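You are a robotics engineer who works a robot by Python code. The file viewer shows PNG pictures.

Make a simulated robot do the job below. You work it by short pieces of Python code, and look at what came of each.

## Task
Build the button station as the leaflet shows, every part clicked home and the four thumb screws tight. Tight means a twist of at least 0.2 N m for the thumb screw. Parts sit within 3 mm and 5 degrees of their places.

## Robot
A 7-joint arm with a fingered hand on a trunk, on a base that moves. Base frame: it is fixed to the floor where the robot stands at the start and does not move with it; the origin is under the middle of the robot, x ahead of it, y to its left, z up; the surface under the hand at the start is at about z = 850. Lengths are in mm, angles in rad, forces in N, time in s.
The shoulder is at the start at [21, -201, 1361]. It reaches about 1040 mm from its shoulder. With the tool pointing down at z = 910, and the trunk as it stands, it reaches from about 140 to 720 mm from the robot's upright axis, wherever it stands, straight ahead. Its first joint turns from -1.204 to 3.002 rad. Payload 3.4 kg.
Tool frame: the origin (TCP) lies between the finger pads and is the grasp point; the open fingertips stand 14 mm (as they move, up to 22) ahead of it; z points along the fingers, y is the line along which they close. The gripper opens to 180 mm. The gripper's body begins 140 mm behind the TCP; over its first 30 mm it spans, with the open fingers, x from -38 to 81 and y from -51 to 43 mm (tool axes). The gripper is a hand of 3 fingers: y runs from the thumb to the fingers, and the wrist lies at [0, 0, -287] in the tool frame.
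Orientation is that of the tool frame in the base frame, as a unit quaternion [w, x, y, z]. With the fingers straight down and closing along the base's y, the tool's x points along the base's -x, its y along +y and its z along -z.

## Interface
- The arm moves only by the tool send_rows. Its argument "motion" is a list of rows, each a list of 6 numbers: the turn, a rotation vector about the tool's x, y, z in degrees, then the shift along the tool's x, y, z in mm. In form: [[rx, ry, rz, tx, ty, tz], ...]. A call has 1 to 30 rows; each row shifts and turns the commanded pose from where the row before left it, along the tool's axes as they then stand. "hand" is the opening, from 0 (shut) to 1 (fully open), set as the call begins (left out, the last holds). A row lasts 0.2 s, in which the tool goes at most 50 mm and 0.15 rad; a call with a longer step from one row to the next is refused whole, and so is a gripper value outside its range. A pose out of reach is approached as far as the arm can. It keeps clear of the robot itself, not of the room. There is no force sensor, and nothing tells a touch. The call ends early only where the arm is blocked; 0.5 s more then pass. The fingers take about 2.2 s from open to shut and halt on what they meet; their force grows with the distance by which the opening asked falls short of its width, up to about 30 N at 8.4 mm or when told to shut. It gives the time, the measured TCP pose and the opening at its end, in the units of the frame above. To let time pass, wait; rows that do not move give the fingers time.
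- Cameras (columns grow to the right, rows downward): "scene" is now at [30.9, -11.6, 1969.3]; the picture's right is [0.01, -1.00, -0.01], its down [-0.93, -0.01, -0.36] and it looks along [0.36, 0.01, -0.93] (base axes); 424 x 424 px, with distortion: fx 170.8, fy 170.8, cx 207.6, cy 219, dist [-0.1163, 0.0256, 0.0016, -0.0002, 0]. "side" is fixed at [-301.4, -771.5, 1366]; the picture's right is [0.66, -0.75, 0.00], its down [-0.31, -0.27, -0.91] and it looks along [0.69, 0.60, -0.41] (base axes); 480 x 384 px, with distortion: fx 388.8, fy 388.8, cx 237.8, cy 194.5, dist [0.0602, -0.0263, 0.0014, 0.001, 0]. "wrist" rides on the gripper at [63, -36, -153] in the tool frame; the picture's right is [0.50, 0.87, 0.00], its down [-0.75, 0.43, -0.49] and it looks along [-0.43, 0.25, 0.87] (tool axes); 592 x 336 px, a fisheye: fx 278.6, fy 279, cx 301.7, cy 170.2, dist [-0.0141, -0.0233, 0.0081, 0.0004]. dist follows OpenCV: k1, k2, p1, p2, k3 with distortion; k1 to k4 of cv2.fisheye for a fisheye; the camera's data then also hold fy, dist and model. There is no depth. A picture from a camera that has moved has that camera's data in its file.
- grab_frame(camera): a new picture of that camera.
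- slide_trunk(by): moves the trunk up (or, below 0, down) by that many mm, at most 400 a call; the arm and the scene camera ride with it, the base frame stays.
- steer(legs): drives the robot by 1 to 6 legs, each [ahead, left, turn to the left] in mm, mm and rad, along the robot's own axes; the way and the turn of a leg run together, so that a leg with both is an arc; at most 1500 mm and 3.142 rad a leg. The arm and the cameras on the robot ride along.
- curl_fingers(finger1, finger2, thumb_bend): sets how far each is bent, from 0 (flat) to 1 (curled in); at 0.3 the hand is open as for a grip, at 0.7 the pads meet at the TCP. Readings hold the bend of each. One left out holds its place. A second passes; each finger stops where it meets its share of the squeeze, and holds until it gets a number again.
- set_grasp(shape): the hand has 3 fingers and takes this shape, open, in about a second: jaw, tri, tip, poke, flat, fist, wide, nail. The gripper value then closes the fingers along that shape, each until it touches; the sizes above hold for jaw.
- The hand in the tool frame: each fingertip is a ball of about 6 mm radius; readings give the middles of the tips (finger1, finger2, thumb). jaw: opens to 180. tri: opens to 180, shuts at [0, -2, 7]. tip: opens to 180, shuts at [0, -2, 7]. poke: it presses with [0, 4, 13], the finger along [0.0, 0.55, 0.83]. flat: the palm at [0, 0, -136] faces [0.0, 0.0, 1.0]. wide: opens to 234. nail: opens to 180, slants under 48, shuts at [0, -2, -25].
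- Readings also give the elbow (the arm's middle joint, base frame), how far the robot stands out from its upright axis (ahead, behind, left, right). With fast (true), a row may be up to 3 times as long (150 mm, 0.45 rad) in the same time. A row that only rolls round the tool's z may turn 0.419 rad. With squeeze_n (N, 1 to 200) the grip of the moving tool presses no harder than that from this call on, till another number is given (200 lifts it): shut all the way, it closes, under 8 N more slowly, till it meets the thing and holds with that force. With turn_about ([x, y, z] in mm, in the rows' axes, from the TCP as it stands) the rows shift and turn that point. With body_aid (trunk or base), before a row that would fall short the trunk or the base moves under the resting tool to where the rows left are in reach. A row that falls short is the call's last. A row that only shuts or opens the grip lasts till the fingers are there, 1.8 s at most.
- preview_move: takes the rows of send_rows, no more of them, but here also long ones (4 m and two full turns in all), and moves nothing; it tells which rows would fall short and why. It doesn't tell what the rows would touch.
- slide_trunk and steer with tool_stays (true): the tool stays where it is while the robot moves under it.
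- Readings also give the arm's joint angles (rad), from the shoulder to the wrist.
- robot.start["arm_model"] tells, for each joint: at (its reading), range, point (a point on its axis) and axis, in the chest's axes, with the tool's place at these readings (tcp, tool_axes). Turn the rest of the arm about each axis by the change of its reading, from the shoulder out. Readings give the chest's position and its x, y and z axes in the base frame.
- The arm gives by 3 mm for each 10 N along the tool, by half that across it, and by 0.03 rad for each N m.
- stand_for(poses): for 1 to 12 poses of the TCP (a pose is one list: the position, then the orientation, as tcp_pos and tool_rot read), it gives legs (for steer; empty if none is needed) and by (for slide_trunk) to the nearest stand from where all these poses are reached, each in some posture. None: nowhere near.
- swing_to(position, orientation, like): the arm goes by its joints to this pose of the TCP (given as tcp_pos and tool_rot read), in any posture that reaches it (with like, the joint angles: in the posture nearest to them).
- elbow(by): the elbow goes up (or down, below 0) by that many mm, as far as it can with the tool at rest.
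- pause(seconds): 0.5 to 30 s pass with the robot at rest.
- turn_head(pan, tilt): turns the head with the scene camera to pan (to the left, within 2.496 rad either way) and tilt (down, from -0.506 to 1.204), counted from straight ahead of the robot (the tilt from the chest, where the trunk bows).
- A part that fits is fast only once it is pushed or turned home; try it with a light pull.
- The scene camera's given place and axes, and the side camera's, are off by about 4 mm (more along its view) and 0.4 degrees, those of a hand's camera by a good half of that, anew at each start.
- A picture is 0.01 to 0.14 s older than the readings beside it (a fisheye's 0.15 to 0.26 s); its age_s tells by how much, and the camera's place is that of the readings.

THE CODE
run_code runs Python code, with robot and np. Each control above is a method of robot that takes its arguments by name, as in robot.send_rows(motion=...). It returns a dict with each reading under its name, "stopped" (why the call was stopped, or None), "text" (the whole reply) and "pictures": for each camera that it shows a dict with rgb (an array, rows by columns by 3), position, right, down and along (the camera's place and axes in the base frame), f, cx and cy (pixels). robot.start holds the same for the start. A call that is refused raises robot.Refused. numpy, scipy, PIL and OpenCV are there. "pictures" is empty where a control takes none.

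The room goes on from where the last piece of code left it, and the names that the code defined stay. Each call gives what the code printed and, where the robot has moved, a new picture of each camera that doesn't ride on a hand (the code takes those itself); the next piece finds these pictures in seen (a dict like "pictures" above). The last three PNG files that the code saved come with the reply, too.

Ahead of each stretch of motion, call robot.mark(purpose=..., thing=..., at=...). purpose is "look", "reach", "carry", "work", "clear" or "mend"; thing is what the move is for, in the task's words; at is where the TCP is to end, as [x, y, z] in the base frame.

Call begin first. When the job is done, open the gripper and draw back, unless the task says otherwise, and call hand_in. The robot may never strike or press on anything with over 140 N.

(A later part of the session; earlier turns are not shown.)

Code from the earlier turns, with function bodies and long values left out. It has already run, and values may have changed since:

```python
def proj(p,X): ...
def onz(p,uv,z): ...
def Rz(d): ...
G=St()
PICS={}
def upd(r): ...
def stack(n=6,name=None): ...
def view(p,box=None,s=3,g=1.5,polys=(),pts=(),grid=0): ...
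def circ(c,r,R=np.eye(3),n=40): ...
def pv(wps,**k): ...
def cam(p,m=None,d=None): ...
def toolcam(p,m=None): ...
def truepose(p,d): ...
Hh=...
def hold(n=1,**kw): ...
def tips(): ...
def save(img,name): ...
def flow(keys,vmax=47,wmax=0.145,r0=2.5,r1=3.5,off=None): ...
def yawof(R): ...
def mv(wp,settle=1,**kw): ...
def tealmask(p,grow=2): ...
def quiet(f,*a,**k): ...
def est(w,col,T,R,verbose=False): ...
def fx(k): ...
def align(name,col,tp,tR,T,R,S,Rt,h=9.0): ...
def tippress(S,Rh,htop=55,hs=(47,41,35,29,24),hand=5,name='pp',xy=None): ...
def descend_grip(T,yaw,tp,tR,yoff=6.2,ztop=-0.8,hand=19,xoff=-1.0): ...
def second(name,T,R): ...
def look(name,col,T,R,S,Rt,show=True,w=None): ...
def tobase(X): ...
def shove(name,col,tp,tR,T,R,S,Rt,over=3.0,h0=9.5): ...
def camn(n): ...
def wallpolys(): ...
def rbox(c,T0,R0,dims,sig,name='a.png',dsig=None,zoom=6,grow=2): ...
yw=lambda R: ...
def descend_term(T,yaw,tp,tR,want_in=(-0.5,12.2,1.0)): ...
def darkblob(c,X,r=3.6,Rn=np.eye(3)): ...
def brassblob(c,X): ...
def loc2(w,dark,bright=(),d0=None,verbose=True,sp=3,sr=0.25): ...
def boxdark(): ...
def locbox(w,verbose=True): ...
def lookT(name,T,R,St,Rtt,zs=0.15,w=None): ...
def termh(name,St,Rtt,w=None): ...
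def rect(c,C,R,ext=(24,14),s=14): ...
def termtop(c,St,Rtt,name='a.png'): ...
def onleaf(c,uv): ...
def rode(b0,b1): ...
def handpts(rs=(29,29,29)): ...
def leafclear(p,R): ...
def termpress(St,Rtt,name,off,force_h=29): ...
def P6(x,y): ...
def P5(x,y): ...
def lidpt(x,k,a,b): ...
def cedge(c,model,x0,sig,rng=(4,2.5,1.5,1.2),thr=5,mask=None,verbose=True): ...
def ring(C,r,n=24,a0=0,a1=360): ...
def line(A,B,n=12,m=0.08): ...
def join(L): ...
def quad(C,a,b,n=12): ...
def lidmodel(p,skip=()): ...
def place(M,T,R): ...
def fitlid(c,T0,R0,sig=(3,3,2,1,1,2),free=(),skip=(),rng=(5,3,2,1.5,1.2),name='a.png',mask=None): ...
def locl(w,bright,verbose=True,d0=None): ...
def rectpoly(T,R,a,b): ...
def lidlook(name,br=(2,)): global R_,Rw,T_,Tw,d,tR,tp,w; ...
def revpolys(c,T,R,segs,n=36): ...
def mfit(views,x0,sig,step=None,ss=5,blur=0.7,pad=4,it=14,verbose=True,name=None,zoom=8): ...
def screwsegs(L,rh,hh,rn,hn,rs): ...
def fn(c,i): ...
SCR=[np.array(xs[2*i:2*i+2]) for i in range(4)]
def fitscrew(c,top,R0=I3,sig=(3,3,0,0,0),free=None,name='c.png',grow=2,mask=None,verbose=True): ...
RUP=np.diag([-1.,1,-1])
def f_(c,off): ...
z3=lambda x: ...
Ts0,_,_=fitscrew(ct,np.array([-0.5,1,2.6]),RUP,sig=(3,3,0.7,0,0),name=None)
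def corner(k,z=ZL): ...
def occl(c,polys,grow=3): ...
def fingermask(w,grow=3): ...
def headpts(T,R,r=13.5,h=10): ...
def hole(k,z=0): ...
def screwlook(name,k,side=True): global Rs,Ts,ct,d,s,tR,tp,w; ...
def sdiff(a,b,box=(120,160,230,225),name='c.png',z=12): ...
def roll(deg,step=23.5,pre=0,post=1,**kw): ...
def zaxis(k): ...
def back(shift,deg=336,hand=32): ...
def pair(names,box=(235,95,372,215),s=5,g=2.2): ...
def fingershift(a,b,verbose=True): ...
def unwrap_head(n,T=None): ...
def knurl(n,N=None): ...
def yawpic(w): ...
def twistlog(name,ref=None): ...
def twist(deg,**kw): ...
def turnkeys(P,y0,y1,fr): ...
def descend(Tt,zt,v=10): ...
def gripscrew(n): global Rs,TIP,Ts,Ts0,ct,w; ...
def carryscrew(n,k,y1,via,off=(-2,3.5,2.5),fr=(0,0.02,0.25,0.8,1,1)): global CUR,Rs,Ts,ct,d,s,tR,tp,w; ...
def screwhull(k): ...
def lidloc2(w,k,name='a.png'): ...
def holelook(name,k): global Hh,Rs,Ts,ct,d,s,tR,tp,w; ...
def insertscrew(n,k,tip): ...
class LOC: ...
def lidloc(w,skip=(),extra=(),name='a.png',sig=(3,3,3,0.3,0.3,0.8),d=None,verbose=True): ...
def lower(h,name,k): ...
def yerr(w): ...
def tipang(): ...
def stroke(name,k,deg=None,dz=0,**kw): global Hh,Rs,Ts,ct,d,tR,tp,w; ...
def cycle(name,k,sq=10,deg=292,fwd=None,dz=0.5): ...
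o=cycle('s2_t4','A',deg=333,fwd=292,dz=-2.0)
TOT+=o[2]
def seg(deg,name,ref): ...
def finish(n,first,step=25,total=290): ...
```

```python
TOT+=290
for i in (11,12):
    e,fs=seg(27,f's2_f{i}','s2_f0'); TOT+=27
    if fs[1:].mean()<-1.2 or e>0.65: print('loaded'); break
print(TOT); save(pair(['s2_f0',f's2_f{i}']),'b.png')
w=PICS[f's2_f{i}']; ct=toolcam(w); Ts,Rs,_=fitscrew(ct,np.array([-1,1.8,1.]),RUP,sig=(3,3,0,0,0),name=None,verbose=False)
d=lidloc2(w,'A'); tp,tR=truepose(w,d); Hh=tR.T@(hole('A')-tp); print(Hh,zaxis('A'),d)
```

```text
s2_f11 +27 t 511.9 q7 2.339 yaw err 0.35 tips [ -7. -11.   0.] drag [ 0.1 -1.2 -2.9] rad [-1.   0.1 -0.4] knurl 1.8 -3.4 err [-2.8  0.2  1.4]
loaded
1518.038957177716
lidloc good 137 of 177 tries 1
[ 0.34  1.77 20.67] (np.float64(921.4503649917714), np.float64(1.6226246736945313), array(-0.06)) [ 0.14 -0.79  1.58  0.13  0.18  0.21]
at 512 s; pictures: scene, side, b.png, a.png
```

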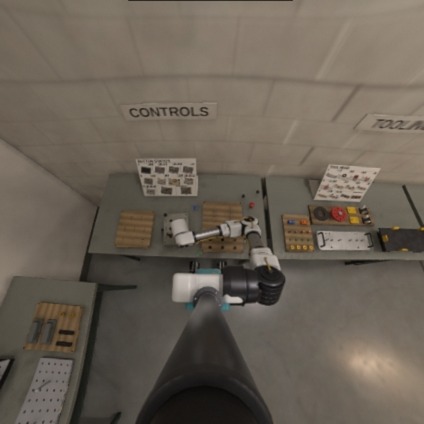

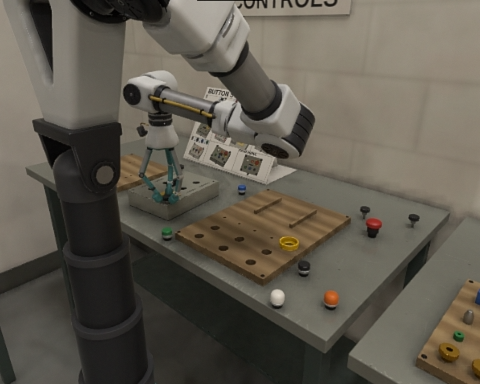

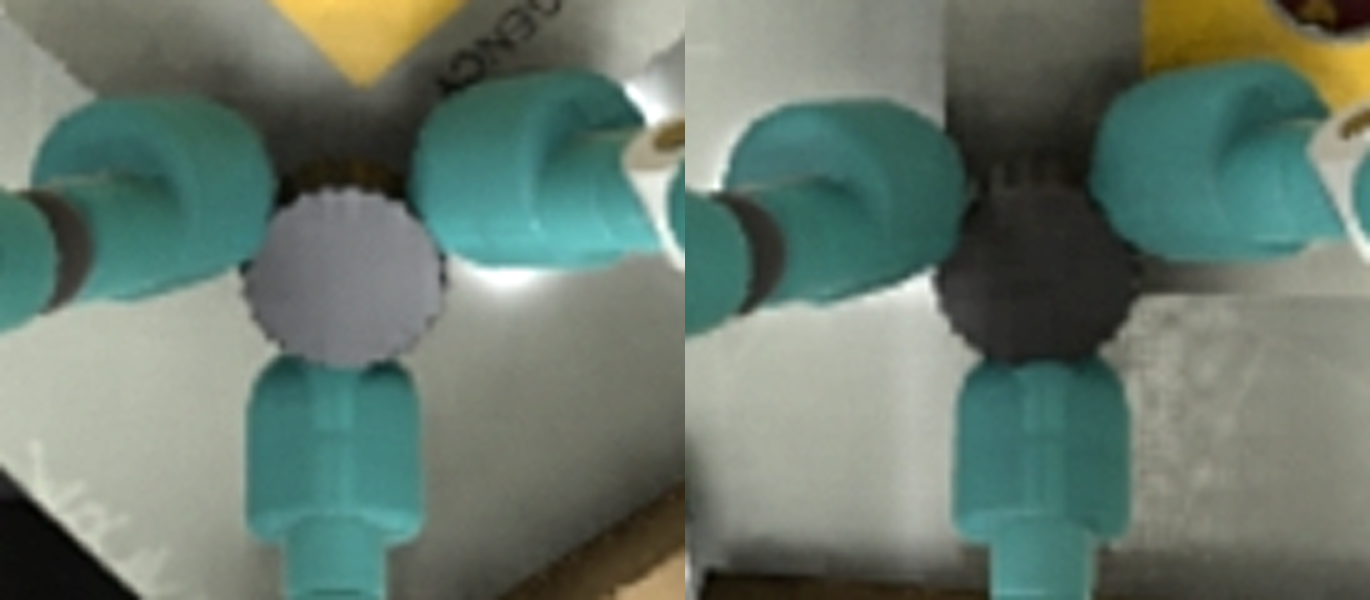

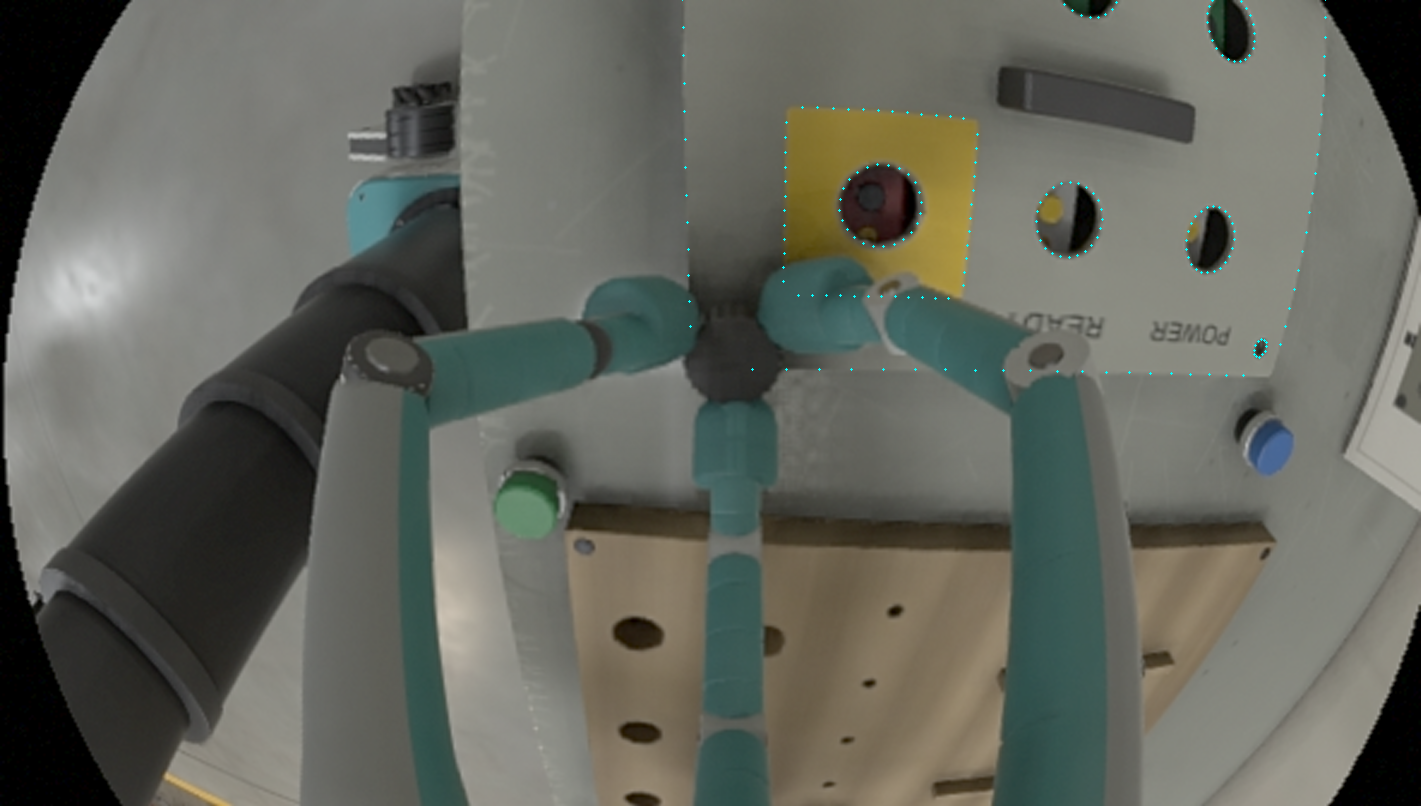

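```python
def torque(n,k,ref,steps=3,deg=5,i0=0,goal=0.95):
    for i in range(i0,i0+steps):
        twist(deg); name=f'{n}_k{i}'; w=stack(4,name); dd=quiet(lidloc2,w,k,None); tp_,tR_=truepose(w,dd); ep=(yawof(tR_)-yawof(G.R)+180)%360-180
        fs=fingershift(ref,name,False)
        print(name,'t',G.r['time_s'],'yaw err read',yerr(w),'pic',round(ep,2),'drag',fs[:,1].round(1),'rad',fs[:,0].round(1),'tips',tipang(),'knurl',round(knurl(name,24)[0],1),round(knurl(name,23)[0],1),'pos',(tp_-G.p).round(1))
        if (ep+yerr(w))/2>goal or fs[:,1].min()<-5: break
    save(pair([ref,name]),'b.png'); return ep,yerr(w)
print(yerr(w),(yawof(tR)-yawof(G.R)+180)%360-180)
o=torque('s2','A','s2_f0')
```

```text
0.35 0.5583416722612355
s2_k0 t 513.4 yaw err read 0.61 pic 0.77 drag [ 0.3  5.7 -0.7] rad [-0.4 -0.5 -0.5] tips [15. -1.  0.] knurl -7.2 0.4 pos [-1.8 -1.   2.8]
s2_k1 t 514.3 yaw err read 0.81 pic 1.7 drag [ 0.3  3.8 -1.4] rad [-0.1 -0.2 -1. ] tips [11. -1. -1.] knurl 4.4 -2.3 pos [-1.5 -1.6  2.7]
at 514 s; pictures: scene, side, b.png
```

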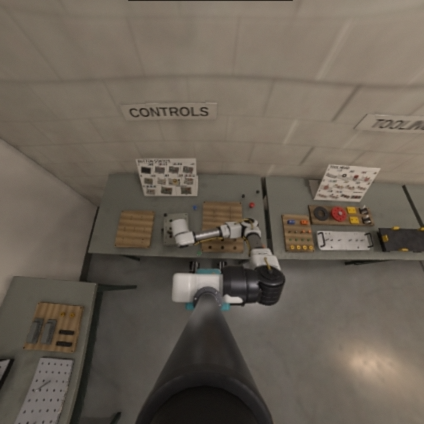

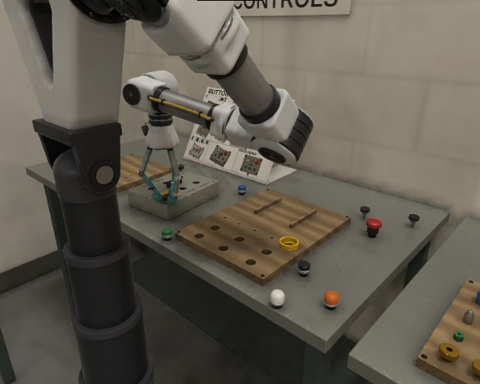

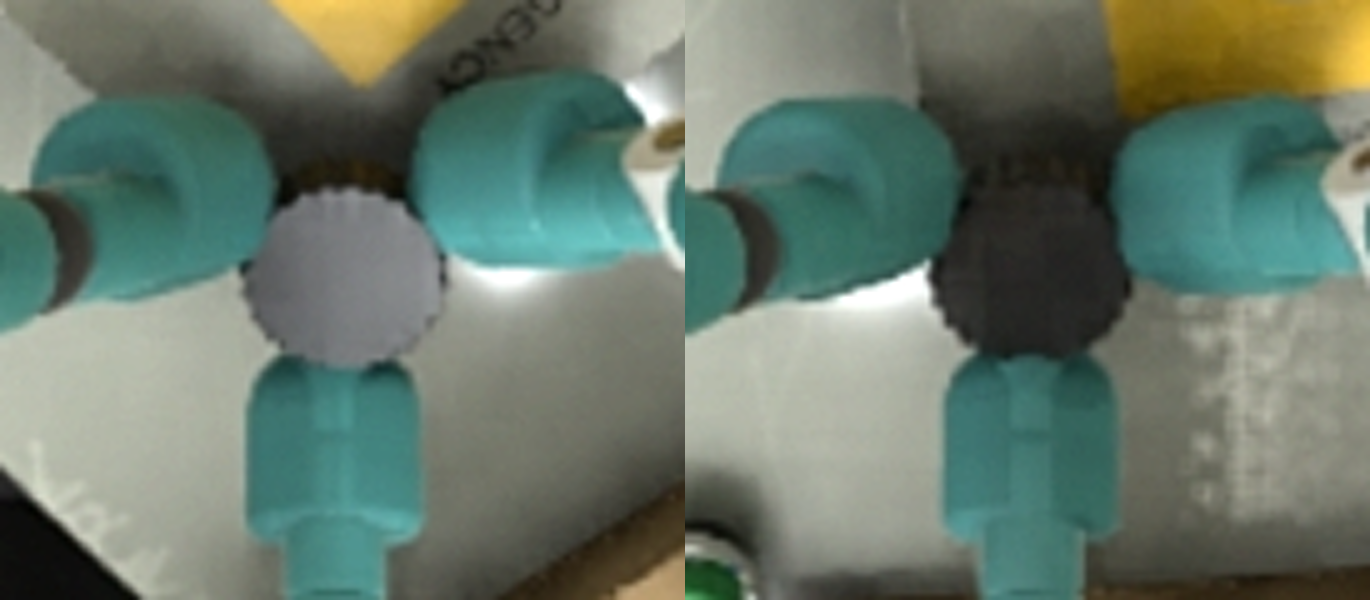

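```python
def release(n,k,o):
    robot.mark(purpose='clear',thing='thumb screw',at=[round(float(a)) for a in corner(k,960)])
    hold(1,hand=36/180); w=stack(4,n+'_rel'); dd=quiet(lidloc2,w,k,None); tp_,tR_=truepose(w,dd); ep=(yawof(tR_)-yawof(G.R)+180)%360-180
    print('free: read',yerr(w),'pic',round(ep,2),'=> torque by pic',round((o[0]-ep)/1.72,2),'by reading',round((o[1]-yerr(w))/1.72,2),'knurl',round(knurl(n+'_rel',24)[0],1),round(knurl(n+'_rel',23)[0],1),'pos',(tp_-G.p).round(1))
    c=cam(w,None,dd); T,R,D=fitscrew(c,hole(k,20.5),sig=(0.15,0.15,4,0,0),name=None,verbose=False); print('head top above lid',(T-hole(k)).round(2))
    save(view(w,s=2.2),'a.png'); print(G.r['joint angles'],G.r['elbow'])
release('s2','A',o)
```

```text
free: read 0.43 pic 0.59 => torque by pic 0.64 by reading 0.22 knurl -0.5 -3.8 pos [-1.5  0.1  4.1]
head top above lid [-0.02  0.12 19.26]
[0.826, 0.115, -1.616, 2.033, 0.841, -1.77, 2.492] [316.4, -343.3, 1160.0]
at 516 s; pictures: scene, side, a.png
```

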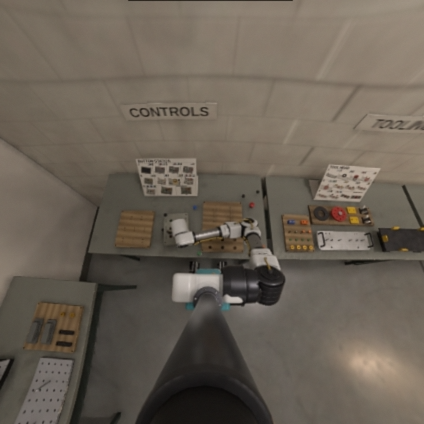

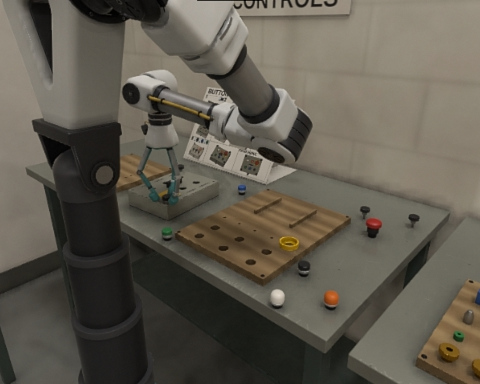

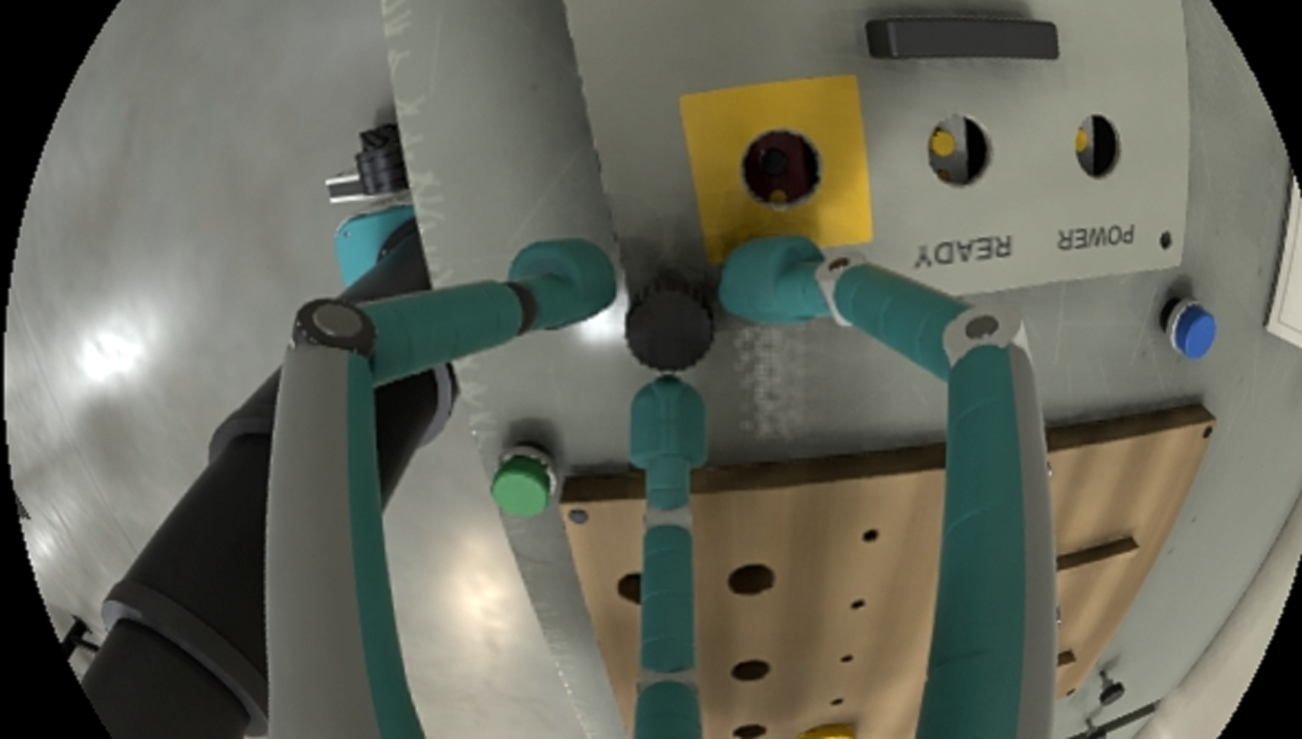

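```python
def twist(deg,settle=3,**kw):
    n=max(1,int(np.ceil(abs(deg)/5))); r=robot.send_rows(motion=[[0,0,deg/n,0,0,0]]*n+[[0]*6]*settle,**kw); upd(r); G.R=G.R@Rz(deg)
    if r['stopped']: print('STOPPED',r['text'])
def tlog(name,k,ref=None):
    w=stack(4,name); dd=quiet(lidloc2,w,k,None); tp_,tR_=truepose(w,dd); ep=(yawof(tR_)-yawof(G.R)+180)%360-180
    fs=fingershift(ref,name,False) if ref else np.zeros((3,2))
    print(name,'t',G.r['time_s'],'yaw err read',yerr(w),'pic',round(ep,2),'drag',fs[:,1].round(1),'rad',fs[:,0].round(1),'tips',tipang(),'knurl',round(knurl(name,24)[0],1),round(knurl(name,23)[0],1),'pos',(tp_-G.p).round(1))
    return ep,yerr(w),fs[:,1]
robot.mark(purpose='work',thing='thumb screw',at=[round(float(a)) for a in corner('A',923)])
back([0,0,0.5],45,hand=32); hold(1,hand=8/180,squeeze_n=30); tips()
o0=tlog('s2_m0','A')
for i,a in enumerate((10,5,5)):
    twist(a); o=tlog(f's2_m{i+1}','A','s2_m0')
    if o[1]>1.0 or o[2].min()<-5: break
save(pair(['s2_m0',f's2_m{i+1}']),'b.png')
```

```text
t 517.6 stop None tcp [307.5  20.7 922.9] err [-1.06  0.02  2.95] rot err deg [0.15 0.17 0.15] w 32.4 q [ 0.98  0.12 -1.74  2.05  0.95 -1.64  1.81]
t 518.7 w 24.1 tips [[13.5, 8.5, 6.5], [-12.9, 6.9, 5.9], [0.1, -14.7, 5.0]]
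s2_m0 t 518.7 yaw err read 0.37 pic 0.54 drag [0. 0. 0.] rad [0. 0. 0.] tips [2. 2. 0.] knurl 5.1 -4.9 pos [-2.2 -1.3  3.2]
s2_m1 t 519.9 yaw err read 0.15 pic 0.44 drag [ 0.  -2.5 -2.4] rad [ 0.  -0.3 -0.1] tips [ -5. -13.   0.] knurl -6.2 1.6 pos [-2.3 -1.   3.6]
s2_m2 t 521.2 yaw err read 0.75 pic 0.8 drag [ 0.  -2.8 -2.7] rad [-0.  -0.4 -0.2] tips [ -7. -13.   0.] knurl 0.8 -3.6 pos [-2.3 -1.   4. ]
s2_m3 t 522.1 yaw err read 0.61 pic 1.0 drag [ 0.1 -2.  -1.7] rad [ 0.  -0.5 -0.1] tips [-3. -5.  0.] knurl 4.6 -1.4 pos [-2.  -0.6  3.9]
at 522 s; pictures: scene, side, b.png
```

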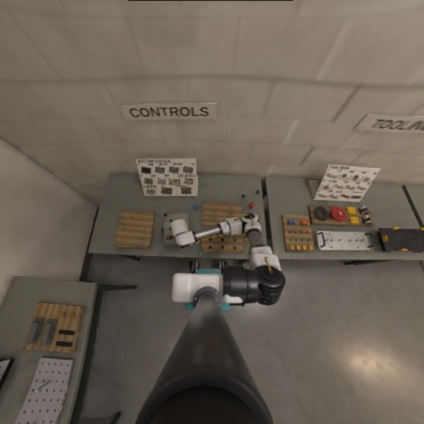

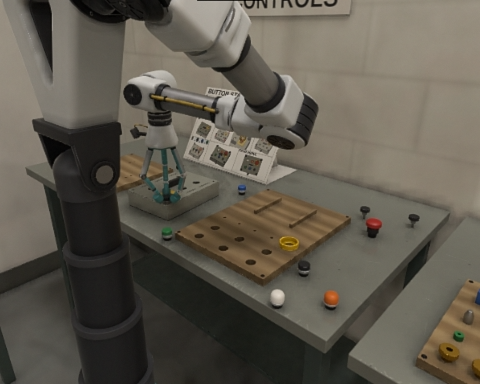

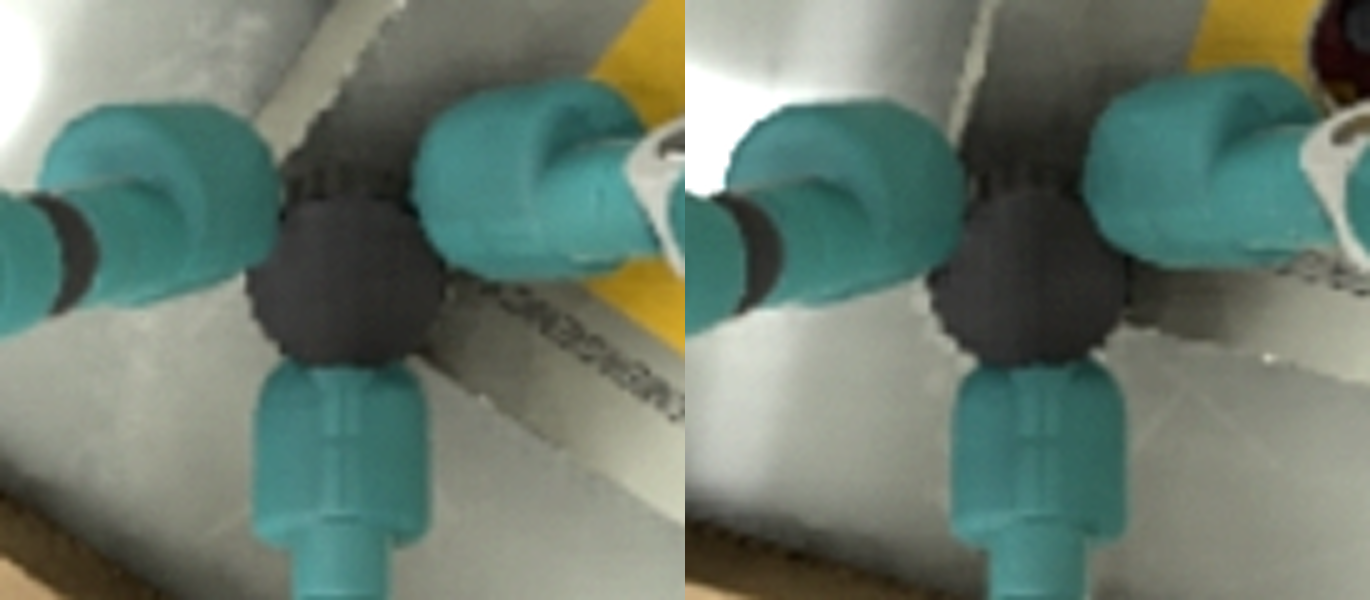

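```python
for i,a in enumerate((5,5)):
    twist(a); o=tlog(f's2_m{i+4}','A','s2_m0')
    if o[0]>1.35 or o[2].min()<-5: break
save(pair(['s2_m3',f's2_m{i+4}']),'b.png')
```

```text
s2_m4 t 523.0 yaw err read 0.68 pic 1.24 drag [ 0.1 -1.  -0.6] rad [ 0.2 -0.8  0.3] tips [-2. -2.  0.] knurl 7.0 1.8 pos [-1.7 -0.1  4.1]
s2_m5 t 523.9 yaw err read 0.87 pic 1.15 drag [ 0.1 -0.9 -0.4] rad [ 0.2 -1.   0.4] tips [-8. -2.  0.] knurl 4.0 0.5 pos [-1.3  0.1  3.9]
at 524 s; pictures: scene, side, b.png
```

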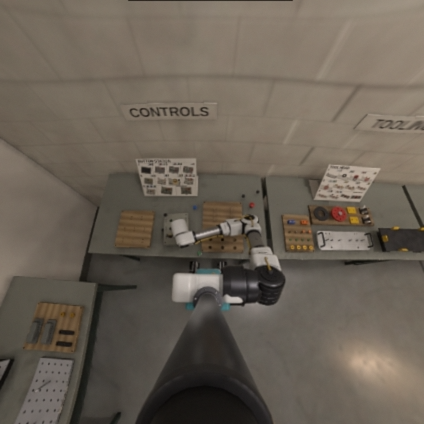

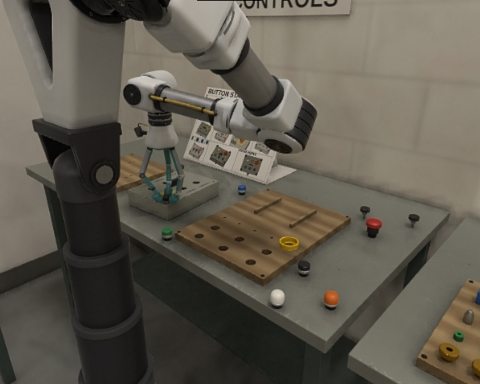

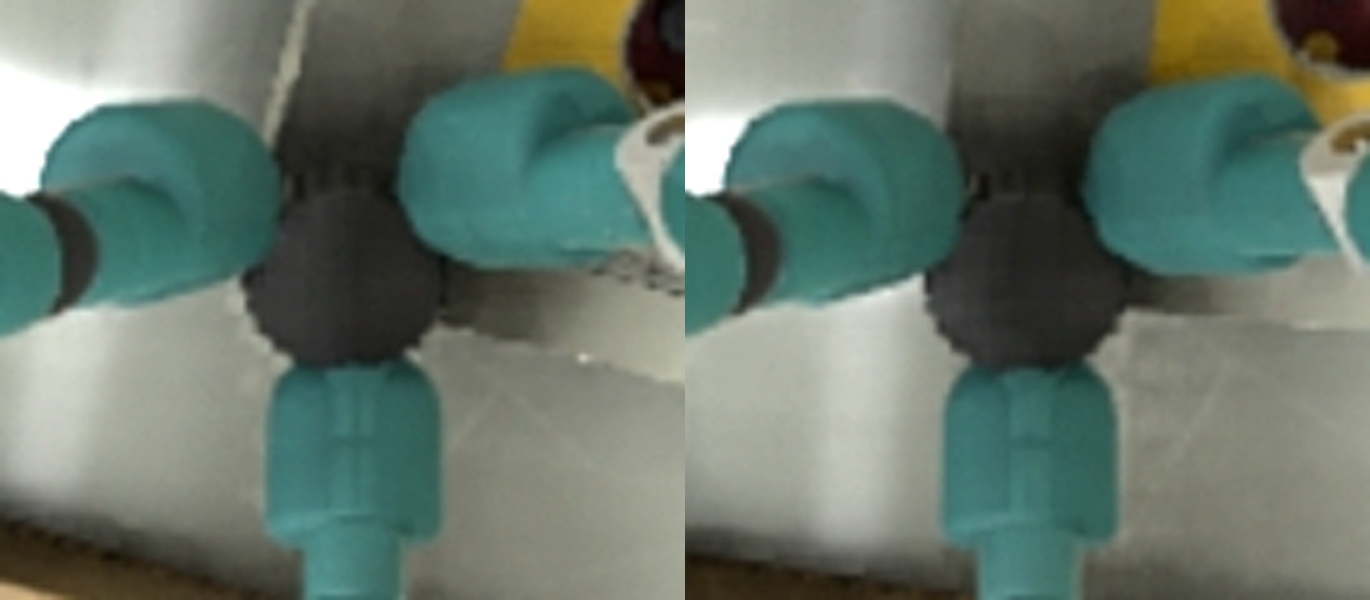

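```python
release('s2','A',o)
```

```text
free: read 0.5 pic 0.56 => torque by pic 0.35 by reading 0.22 knurl 4.8 0.6 pos [-1.4  0.2  4.7]
head top above lid [-0.11  0.08 19.4 ]
[0.885, 0.119, -1.665, 2.039, 0.88, -1.721, 2.271] [330.3, -343.2, 1172.5]
at 526 s; pictures: scene, side, a.png
```

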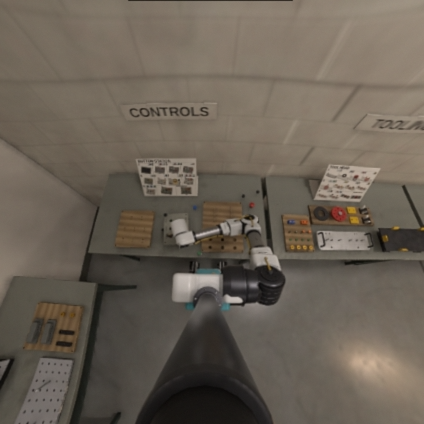

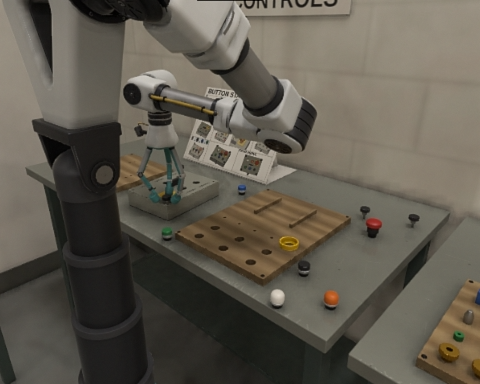

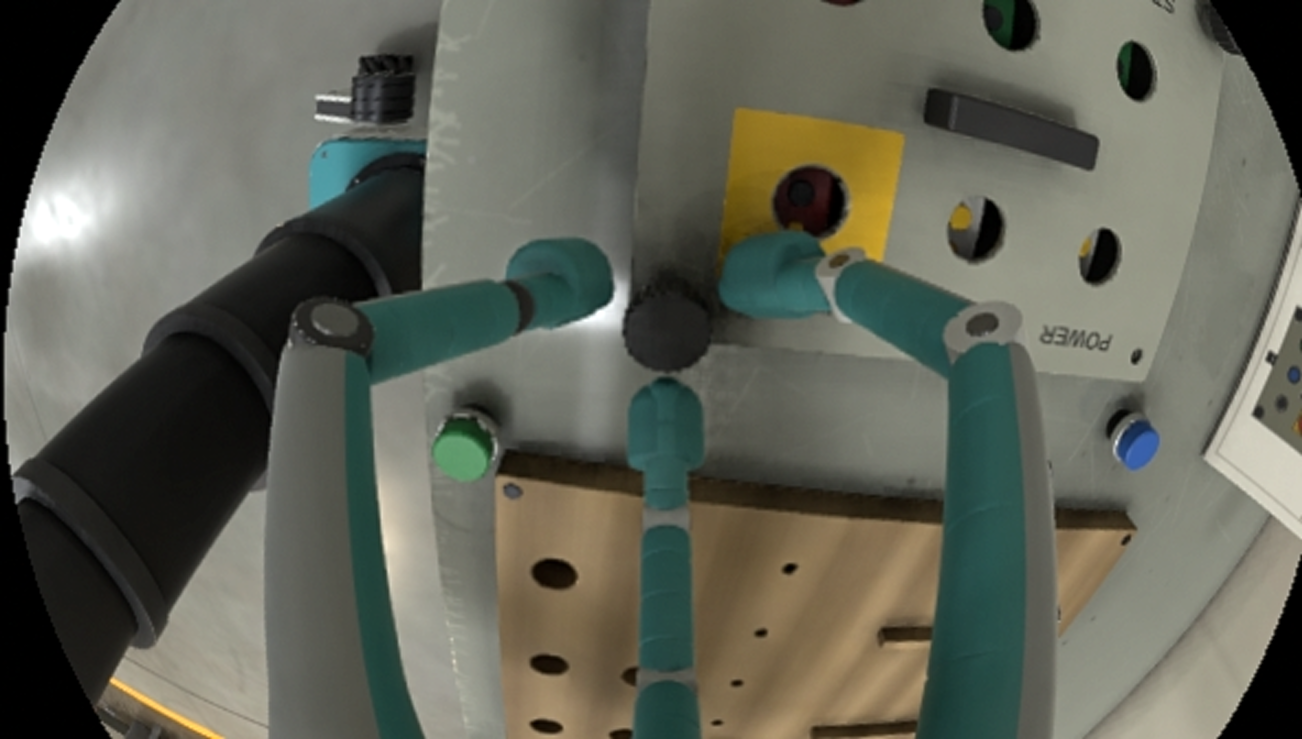

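```python
robot.mark(purpose='work',thing='thumb screw',at=[round(float(a)) for a in corner('A',923)])
hold(1,hand=8/180,squeeze_n=30); tips()
o0=tlog('s2_n0','A')
for i,a in enumerate((15,7,7)):
    twist(a,settle=4); o=tlog(f's2_n{i+1}','A','s2_n0')
    if o[0]>1.35 or o[2].min()<-5 or G.r['joint angles'][6]>2.85: break
save(pair(['s2_n0',f's2_n{i+1}']),'b.png')
```

```text
t 527.0 w 25.3 tips [[14.3, 8.4, 5.6], [-15.3, 7.7, 6.1], [-0.1, -14.9, 5.2]]
s2_n0 t 527.0 yaw err read 0.41 pic 0.51 drag [0. 0. 0.] rad [0. 0. 0.] tips [ 0.  3. -0.] knurl 4.7 0.2 pos [-1.8  0.1  3.5]
s2_n1 t 528.9 yaw err read 0.73 pic 0.87 drag [-0.1 -3.6 -3.8] rad [-0.5  0.4 -1.3] tips [-11.  -5.   0.] knurl -4.5 1.1 pos [-2.5 -0.7  2.5]
s2_n2 t 530.4 yaw err read 1.08 pic 1.19 drag [-0.2 -2.1 -2.6] rad [-0.4  0.2 -0.8] tips [-6. -3.  0.] knurl -6.2 1.8 pos [-2. -0.  3.]
s2_n3 t 532.4 yaw err read 1.03 pic 1.21 drag [-0.2 -1.  -1. ] rad [-0.4  0.3 -0.3] tips [-6.  0.  0.] knurl -3.2 3.4 pos [-1.6  0.4  2.6]
at 532 s; pictures: scene, side, b.png
```

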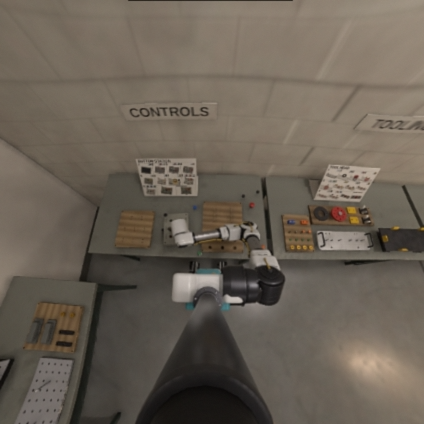

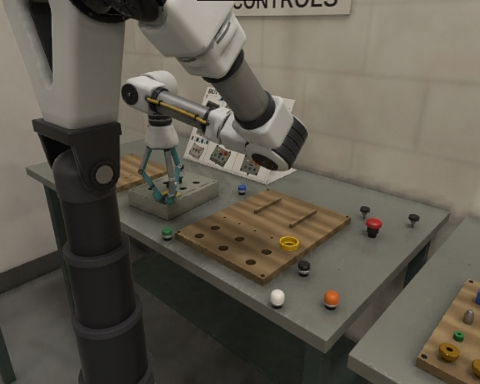

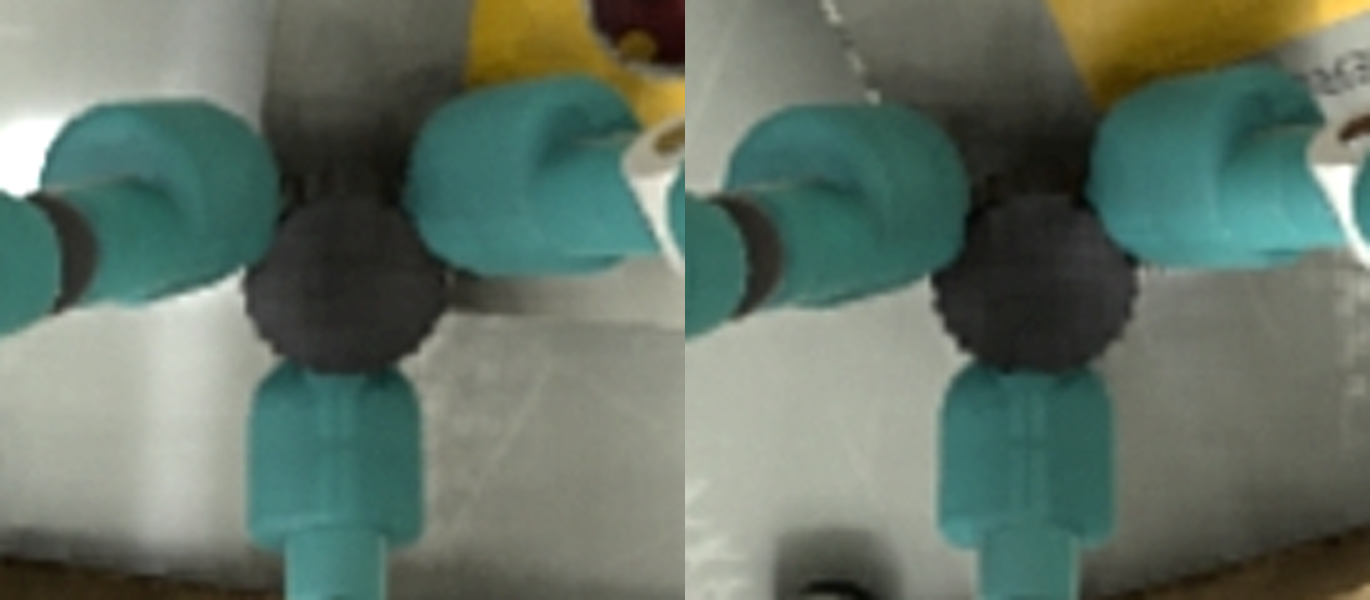

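```python
release('s2','A',o); DONE=['D','A']
print(yawof(G.R))
def reachscrew(i,n,y1,via,fr,off=(-1.5,1.0,2.0),dy=None):
    global w,ct,Th
    y0=yawof(G.R); y0=y1-((y1-y0)%360)
    p1=np.r_[SCR[i],885+26.]-np.array(off)
    keys=turnkeys([G.p,G.p+[0,0,24]]+via+[p1+[0,0,9],p1],y0,y1,fr)
    wp=flow(keys,vmax=46,wmax=0.147); t=pv(wp,v=50,w=0.15)
    if 'every row' not in t: return
    robot.mark(purpose='reach',thing='thumb screw',at=[round(float(a)) for a in np.r_[SCR[i],887]])
    mv(wp); tips(); print(G.r['elbow'])
    w=stack(6,n+'_hover'); ct=toolcam(w); save(view(w,s=2.4),'a.png')
    Th,_,_=fitscrew(ct,headguess(ct,26.),RUP,sig=(3,3,1.5,0,0),name=None); print('head in tool',Th)
    save(view(ct,(255,85,350,180),s=9,g=2,polys=[circ(Th,12.5),circ(Th+[0,0,9.8],12.5)]),'b.png')
def headguess(ct,z):
    L=ct['rgb'].astype(float).mean(-1); u=proj(ct,np.array([-0.7,1.4,z]))[0]; yy,xx=np.mgrid[:L.shape[0],:L.shape[1]]
    for it in range(3):
        R_=np.hypot(xx-u[0],yy-u[1])<27; m=R_&(L<0.72*np.percentile(L[R_],85))&~tealmask(ct,2); u=np.array([xx[m].mean(),yy[m].mean()])
    return onz(ct,u,z+4.5)*[1,1,0]+[0,0,z]
# far right screw first; e-stop top is at about 900
reachscrew(3,'s3',50,[[400,-90,958],[640,-420,950]],(0,0.03,0.25,0.85,1,1))
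```

```text
free: read 0.21 pic 0.41 => torque by pic 0.46 by reading 0.48 knurl -7.2 2.1 pos [-1.6 -0.8  3.1]
head top above lid [ 0.01  0.11 19.74]
[0.771, 0.112, -1.574, 2.025, 0.806, -1.806, 2.7] [302.9, -344.4, 1146.9]
-141.03895717771604
26 every row is in reach
fingertips at the last pose, as now bent (base frame): [[687.0, -517.0, 902.0], [714.0, -484.0, 902.0], [728.0, -524.0, 902.0]]
t 540.3 stop None tcp [ 710.2 -508.6  907.7] err [ 1.17  2.59 -1.3 ] rot err deg [0.06 0.41 0.41] w 35.0 q [ 1.26  0.56 -1.63  0.85  1.52 -1.24 -2.15]
t 540.3 w 35.0 tips [[21.9, 12.4, 7.4], [-21.5, 12.3, 6.7], [-0.4, -24.3, 6.9]]
[357.7, -508.6, 1316.3]
mfit [ 0.75 -0.61 -2.81  0.    0.    0.    0.    0.    0.    0.    0.  ] sd [0.26 0.18 0.68] it 6
head in tool [ 0.86  1.99 23.19]
at 540 s; pictures: scene, side, a.png, b.png
```

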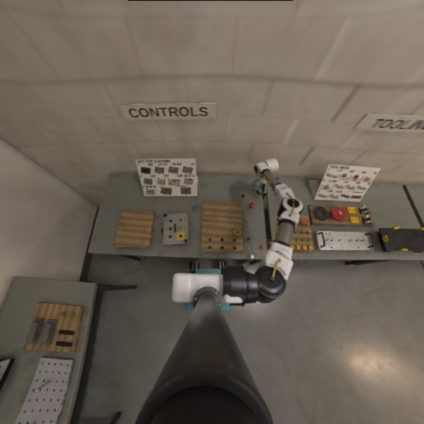

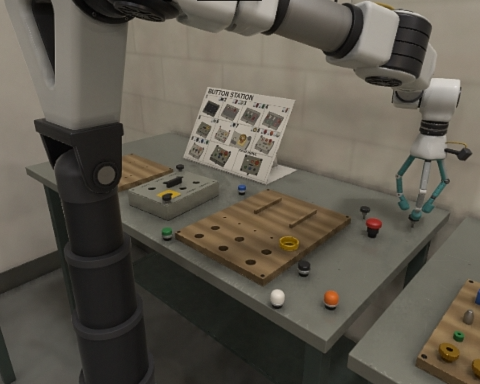

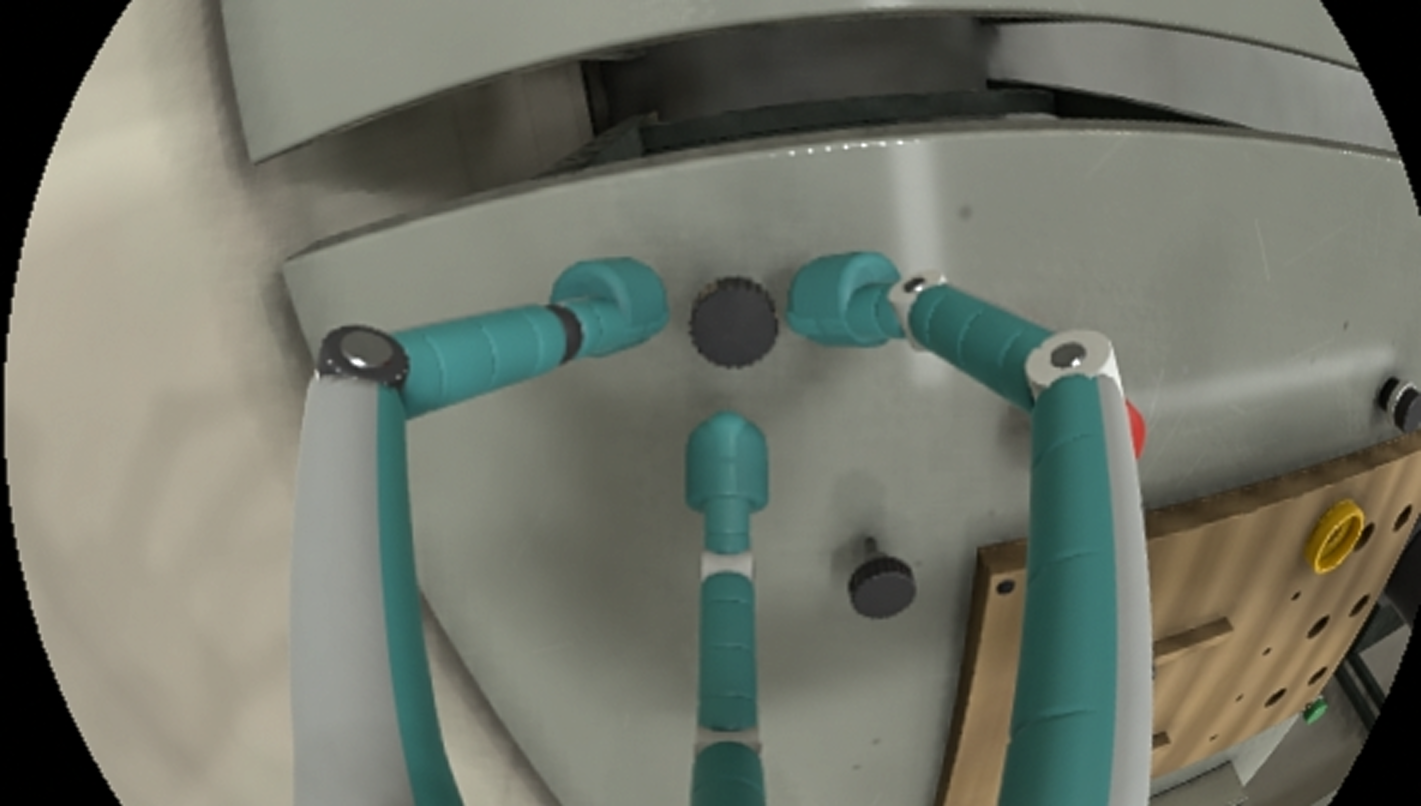

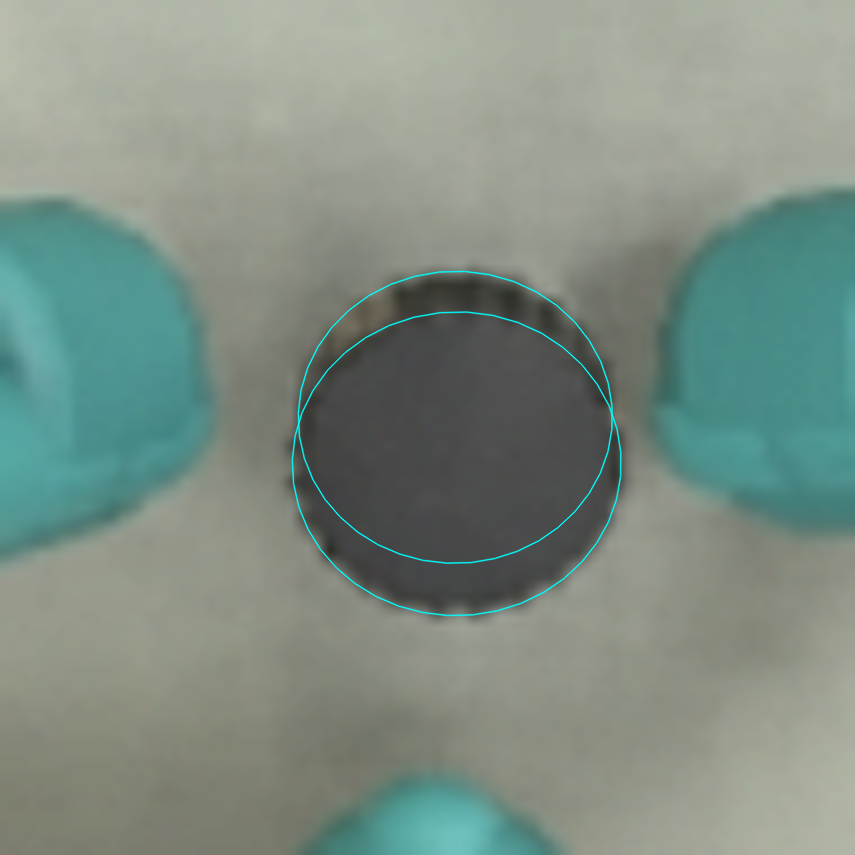

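```python
descend(Th,2.5)
ok=gripscrew('s3'); print(ok)
if ok and np.linalg.norm((Ts-Ts0)[:2])<1.8:
    LOC.off=np.array([-1.5,1,3.]); LOC.rot=np.array([0.3,0.1,0.1])
    carryscrew('s3','B',190,[[650,-410,955],[350,85,972]],off=(-1.5,1.0,3.0))
```

```text
t 541.8 stop None tcp [ 708.3 -509.5  887. ] err [ 0.72  2.51 -1.31] rot err deg [0.06 0.41 0.41] w 35.0 q [ 1.23  0.54 -1.62  0.79  1.51 -1.21 -2.18]
mfit [ 1.63 -1.18  0.45  0.    0.    0.    0.    0.    0.    0.    0.  ] sd [0.21 0.13 0.55] it 10
before closing [0.93 0.22 2.95]
False
at 542 s; pictures: scene, side, a.png
```

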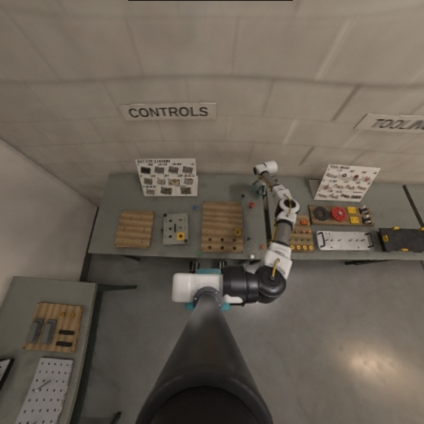

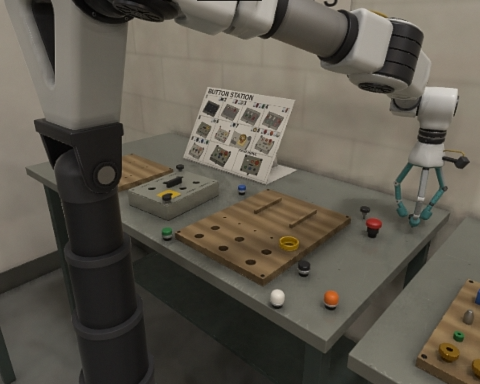

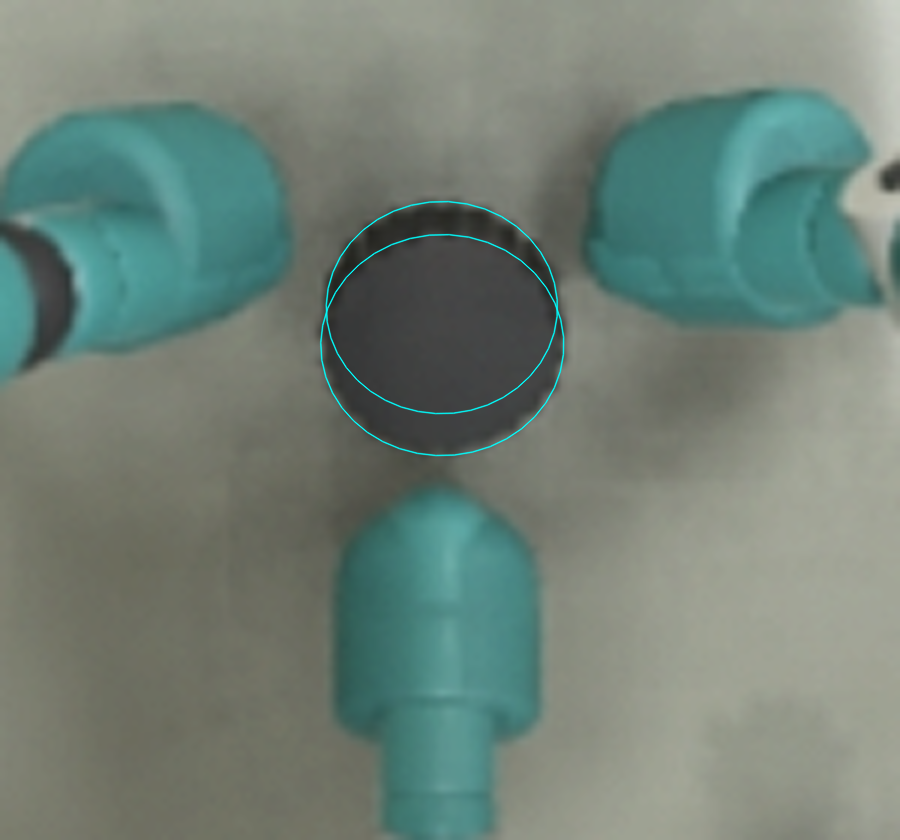

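```python
mv([(G.p+G.R@np.array([1.5,-1.1,0.3]),G.R.copy())],settle=2)
ok=gripscrew('s3'); print(ok)
if ok and np.linalg.norm((Ts-Ts0)[:2])<1.8:
    LOC.off=np.array([-1.5,1,3.]); LOC.rot=np.array([0.3,0.1,0.1])
    carryscrew('s3','B',190,[[650,-410,955],[350,85,972]],off=(-1.5,1.0,3.0))
```

```text
t 542.4 stop None tcp [ 709.1 -511.6  887.4] err [ 1.65  2.26 -0.61] rot err deg [0.17 0.46 0.41] w 35.0 q [ 1.23  0.53 -1.62  0.79  1.52 -1.21 -2.19]
mfit [ 0.42  0.06 -0.22  0.    0.    0.    0.    0.    0.    0.    0.  ] sd [0.23 0.16 0.62] it 7
before closing [-0.28  1.46  2.28]
t 543.6 w 22.6 tips [[15.4, 8.8, 6.9], [-15.0, 9.1, 6.7], [0.2, -16.4, 6.5]]
mfit [-0.34  0.18 -0.04 -0.17  0.34  0.    0.    0.    0.    0.    0.  ] sd [0.2  0.18 0.29 2.05 1.73] it 13
held [-0.62  1.64  2.24] [-0.01  0.   -1.  ]
True
24 every row is in reach
fingertips at the last pose, as now bent (base frame): [[313.0, 160.0, 938.0], [283.0, 154.0, 938.0], [293.0, 182.0, 938.0]]
t 549.8 stop None tcp [296.2 165.8 945.2] err [-2.78  0.34  1.96] rot err deg [0.31 0.37 0.21] w 22.6 q [ 1.29 -0.3  -1.9   1.7   1.27 -1.36 -2.82]
t 549.8 w 22.6 tips [[15.4, 8.8, 6.9], [-14.8, 7.9, 7.2], [0.2, -16.4, 6.5]]
lidloc good 133 of 171 tries 1
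d [-1.1  -1.21  1.64  0.24 -0.02  0.16] pic-cmd [-2.51 -0.63  3.37] head [-0.63  1.34  2.19] [-0.02  0.02 -1.  ] hole in tool [ 1.22  0.36 44.2 ] tip [-0.28  1.46 34.84]
at 550 s; pictures: scene, side, a.png, b.png
```

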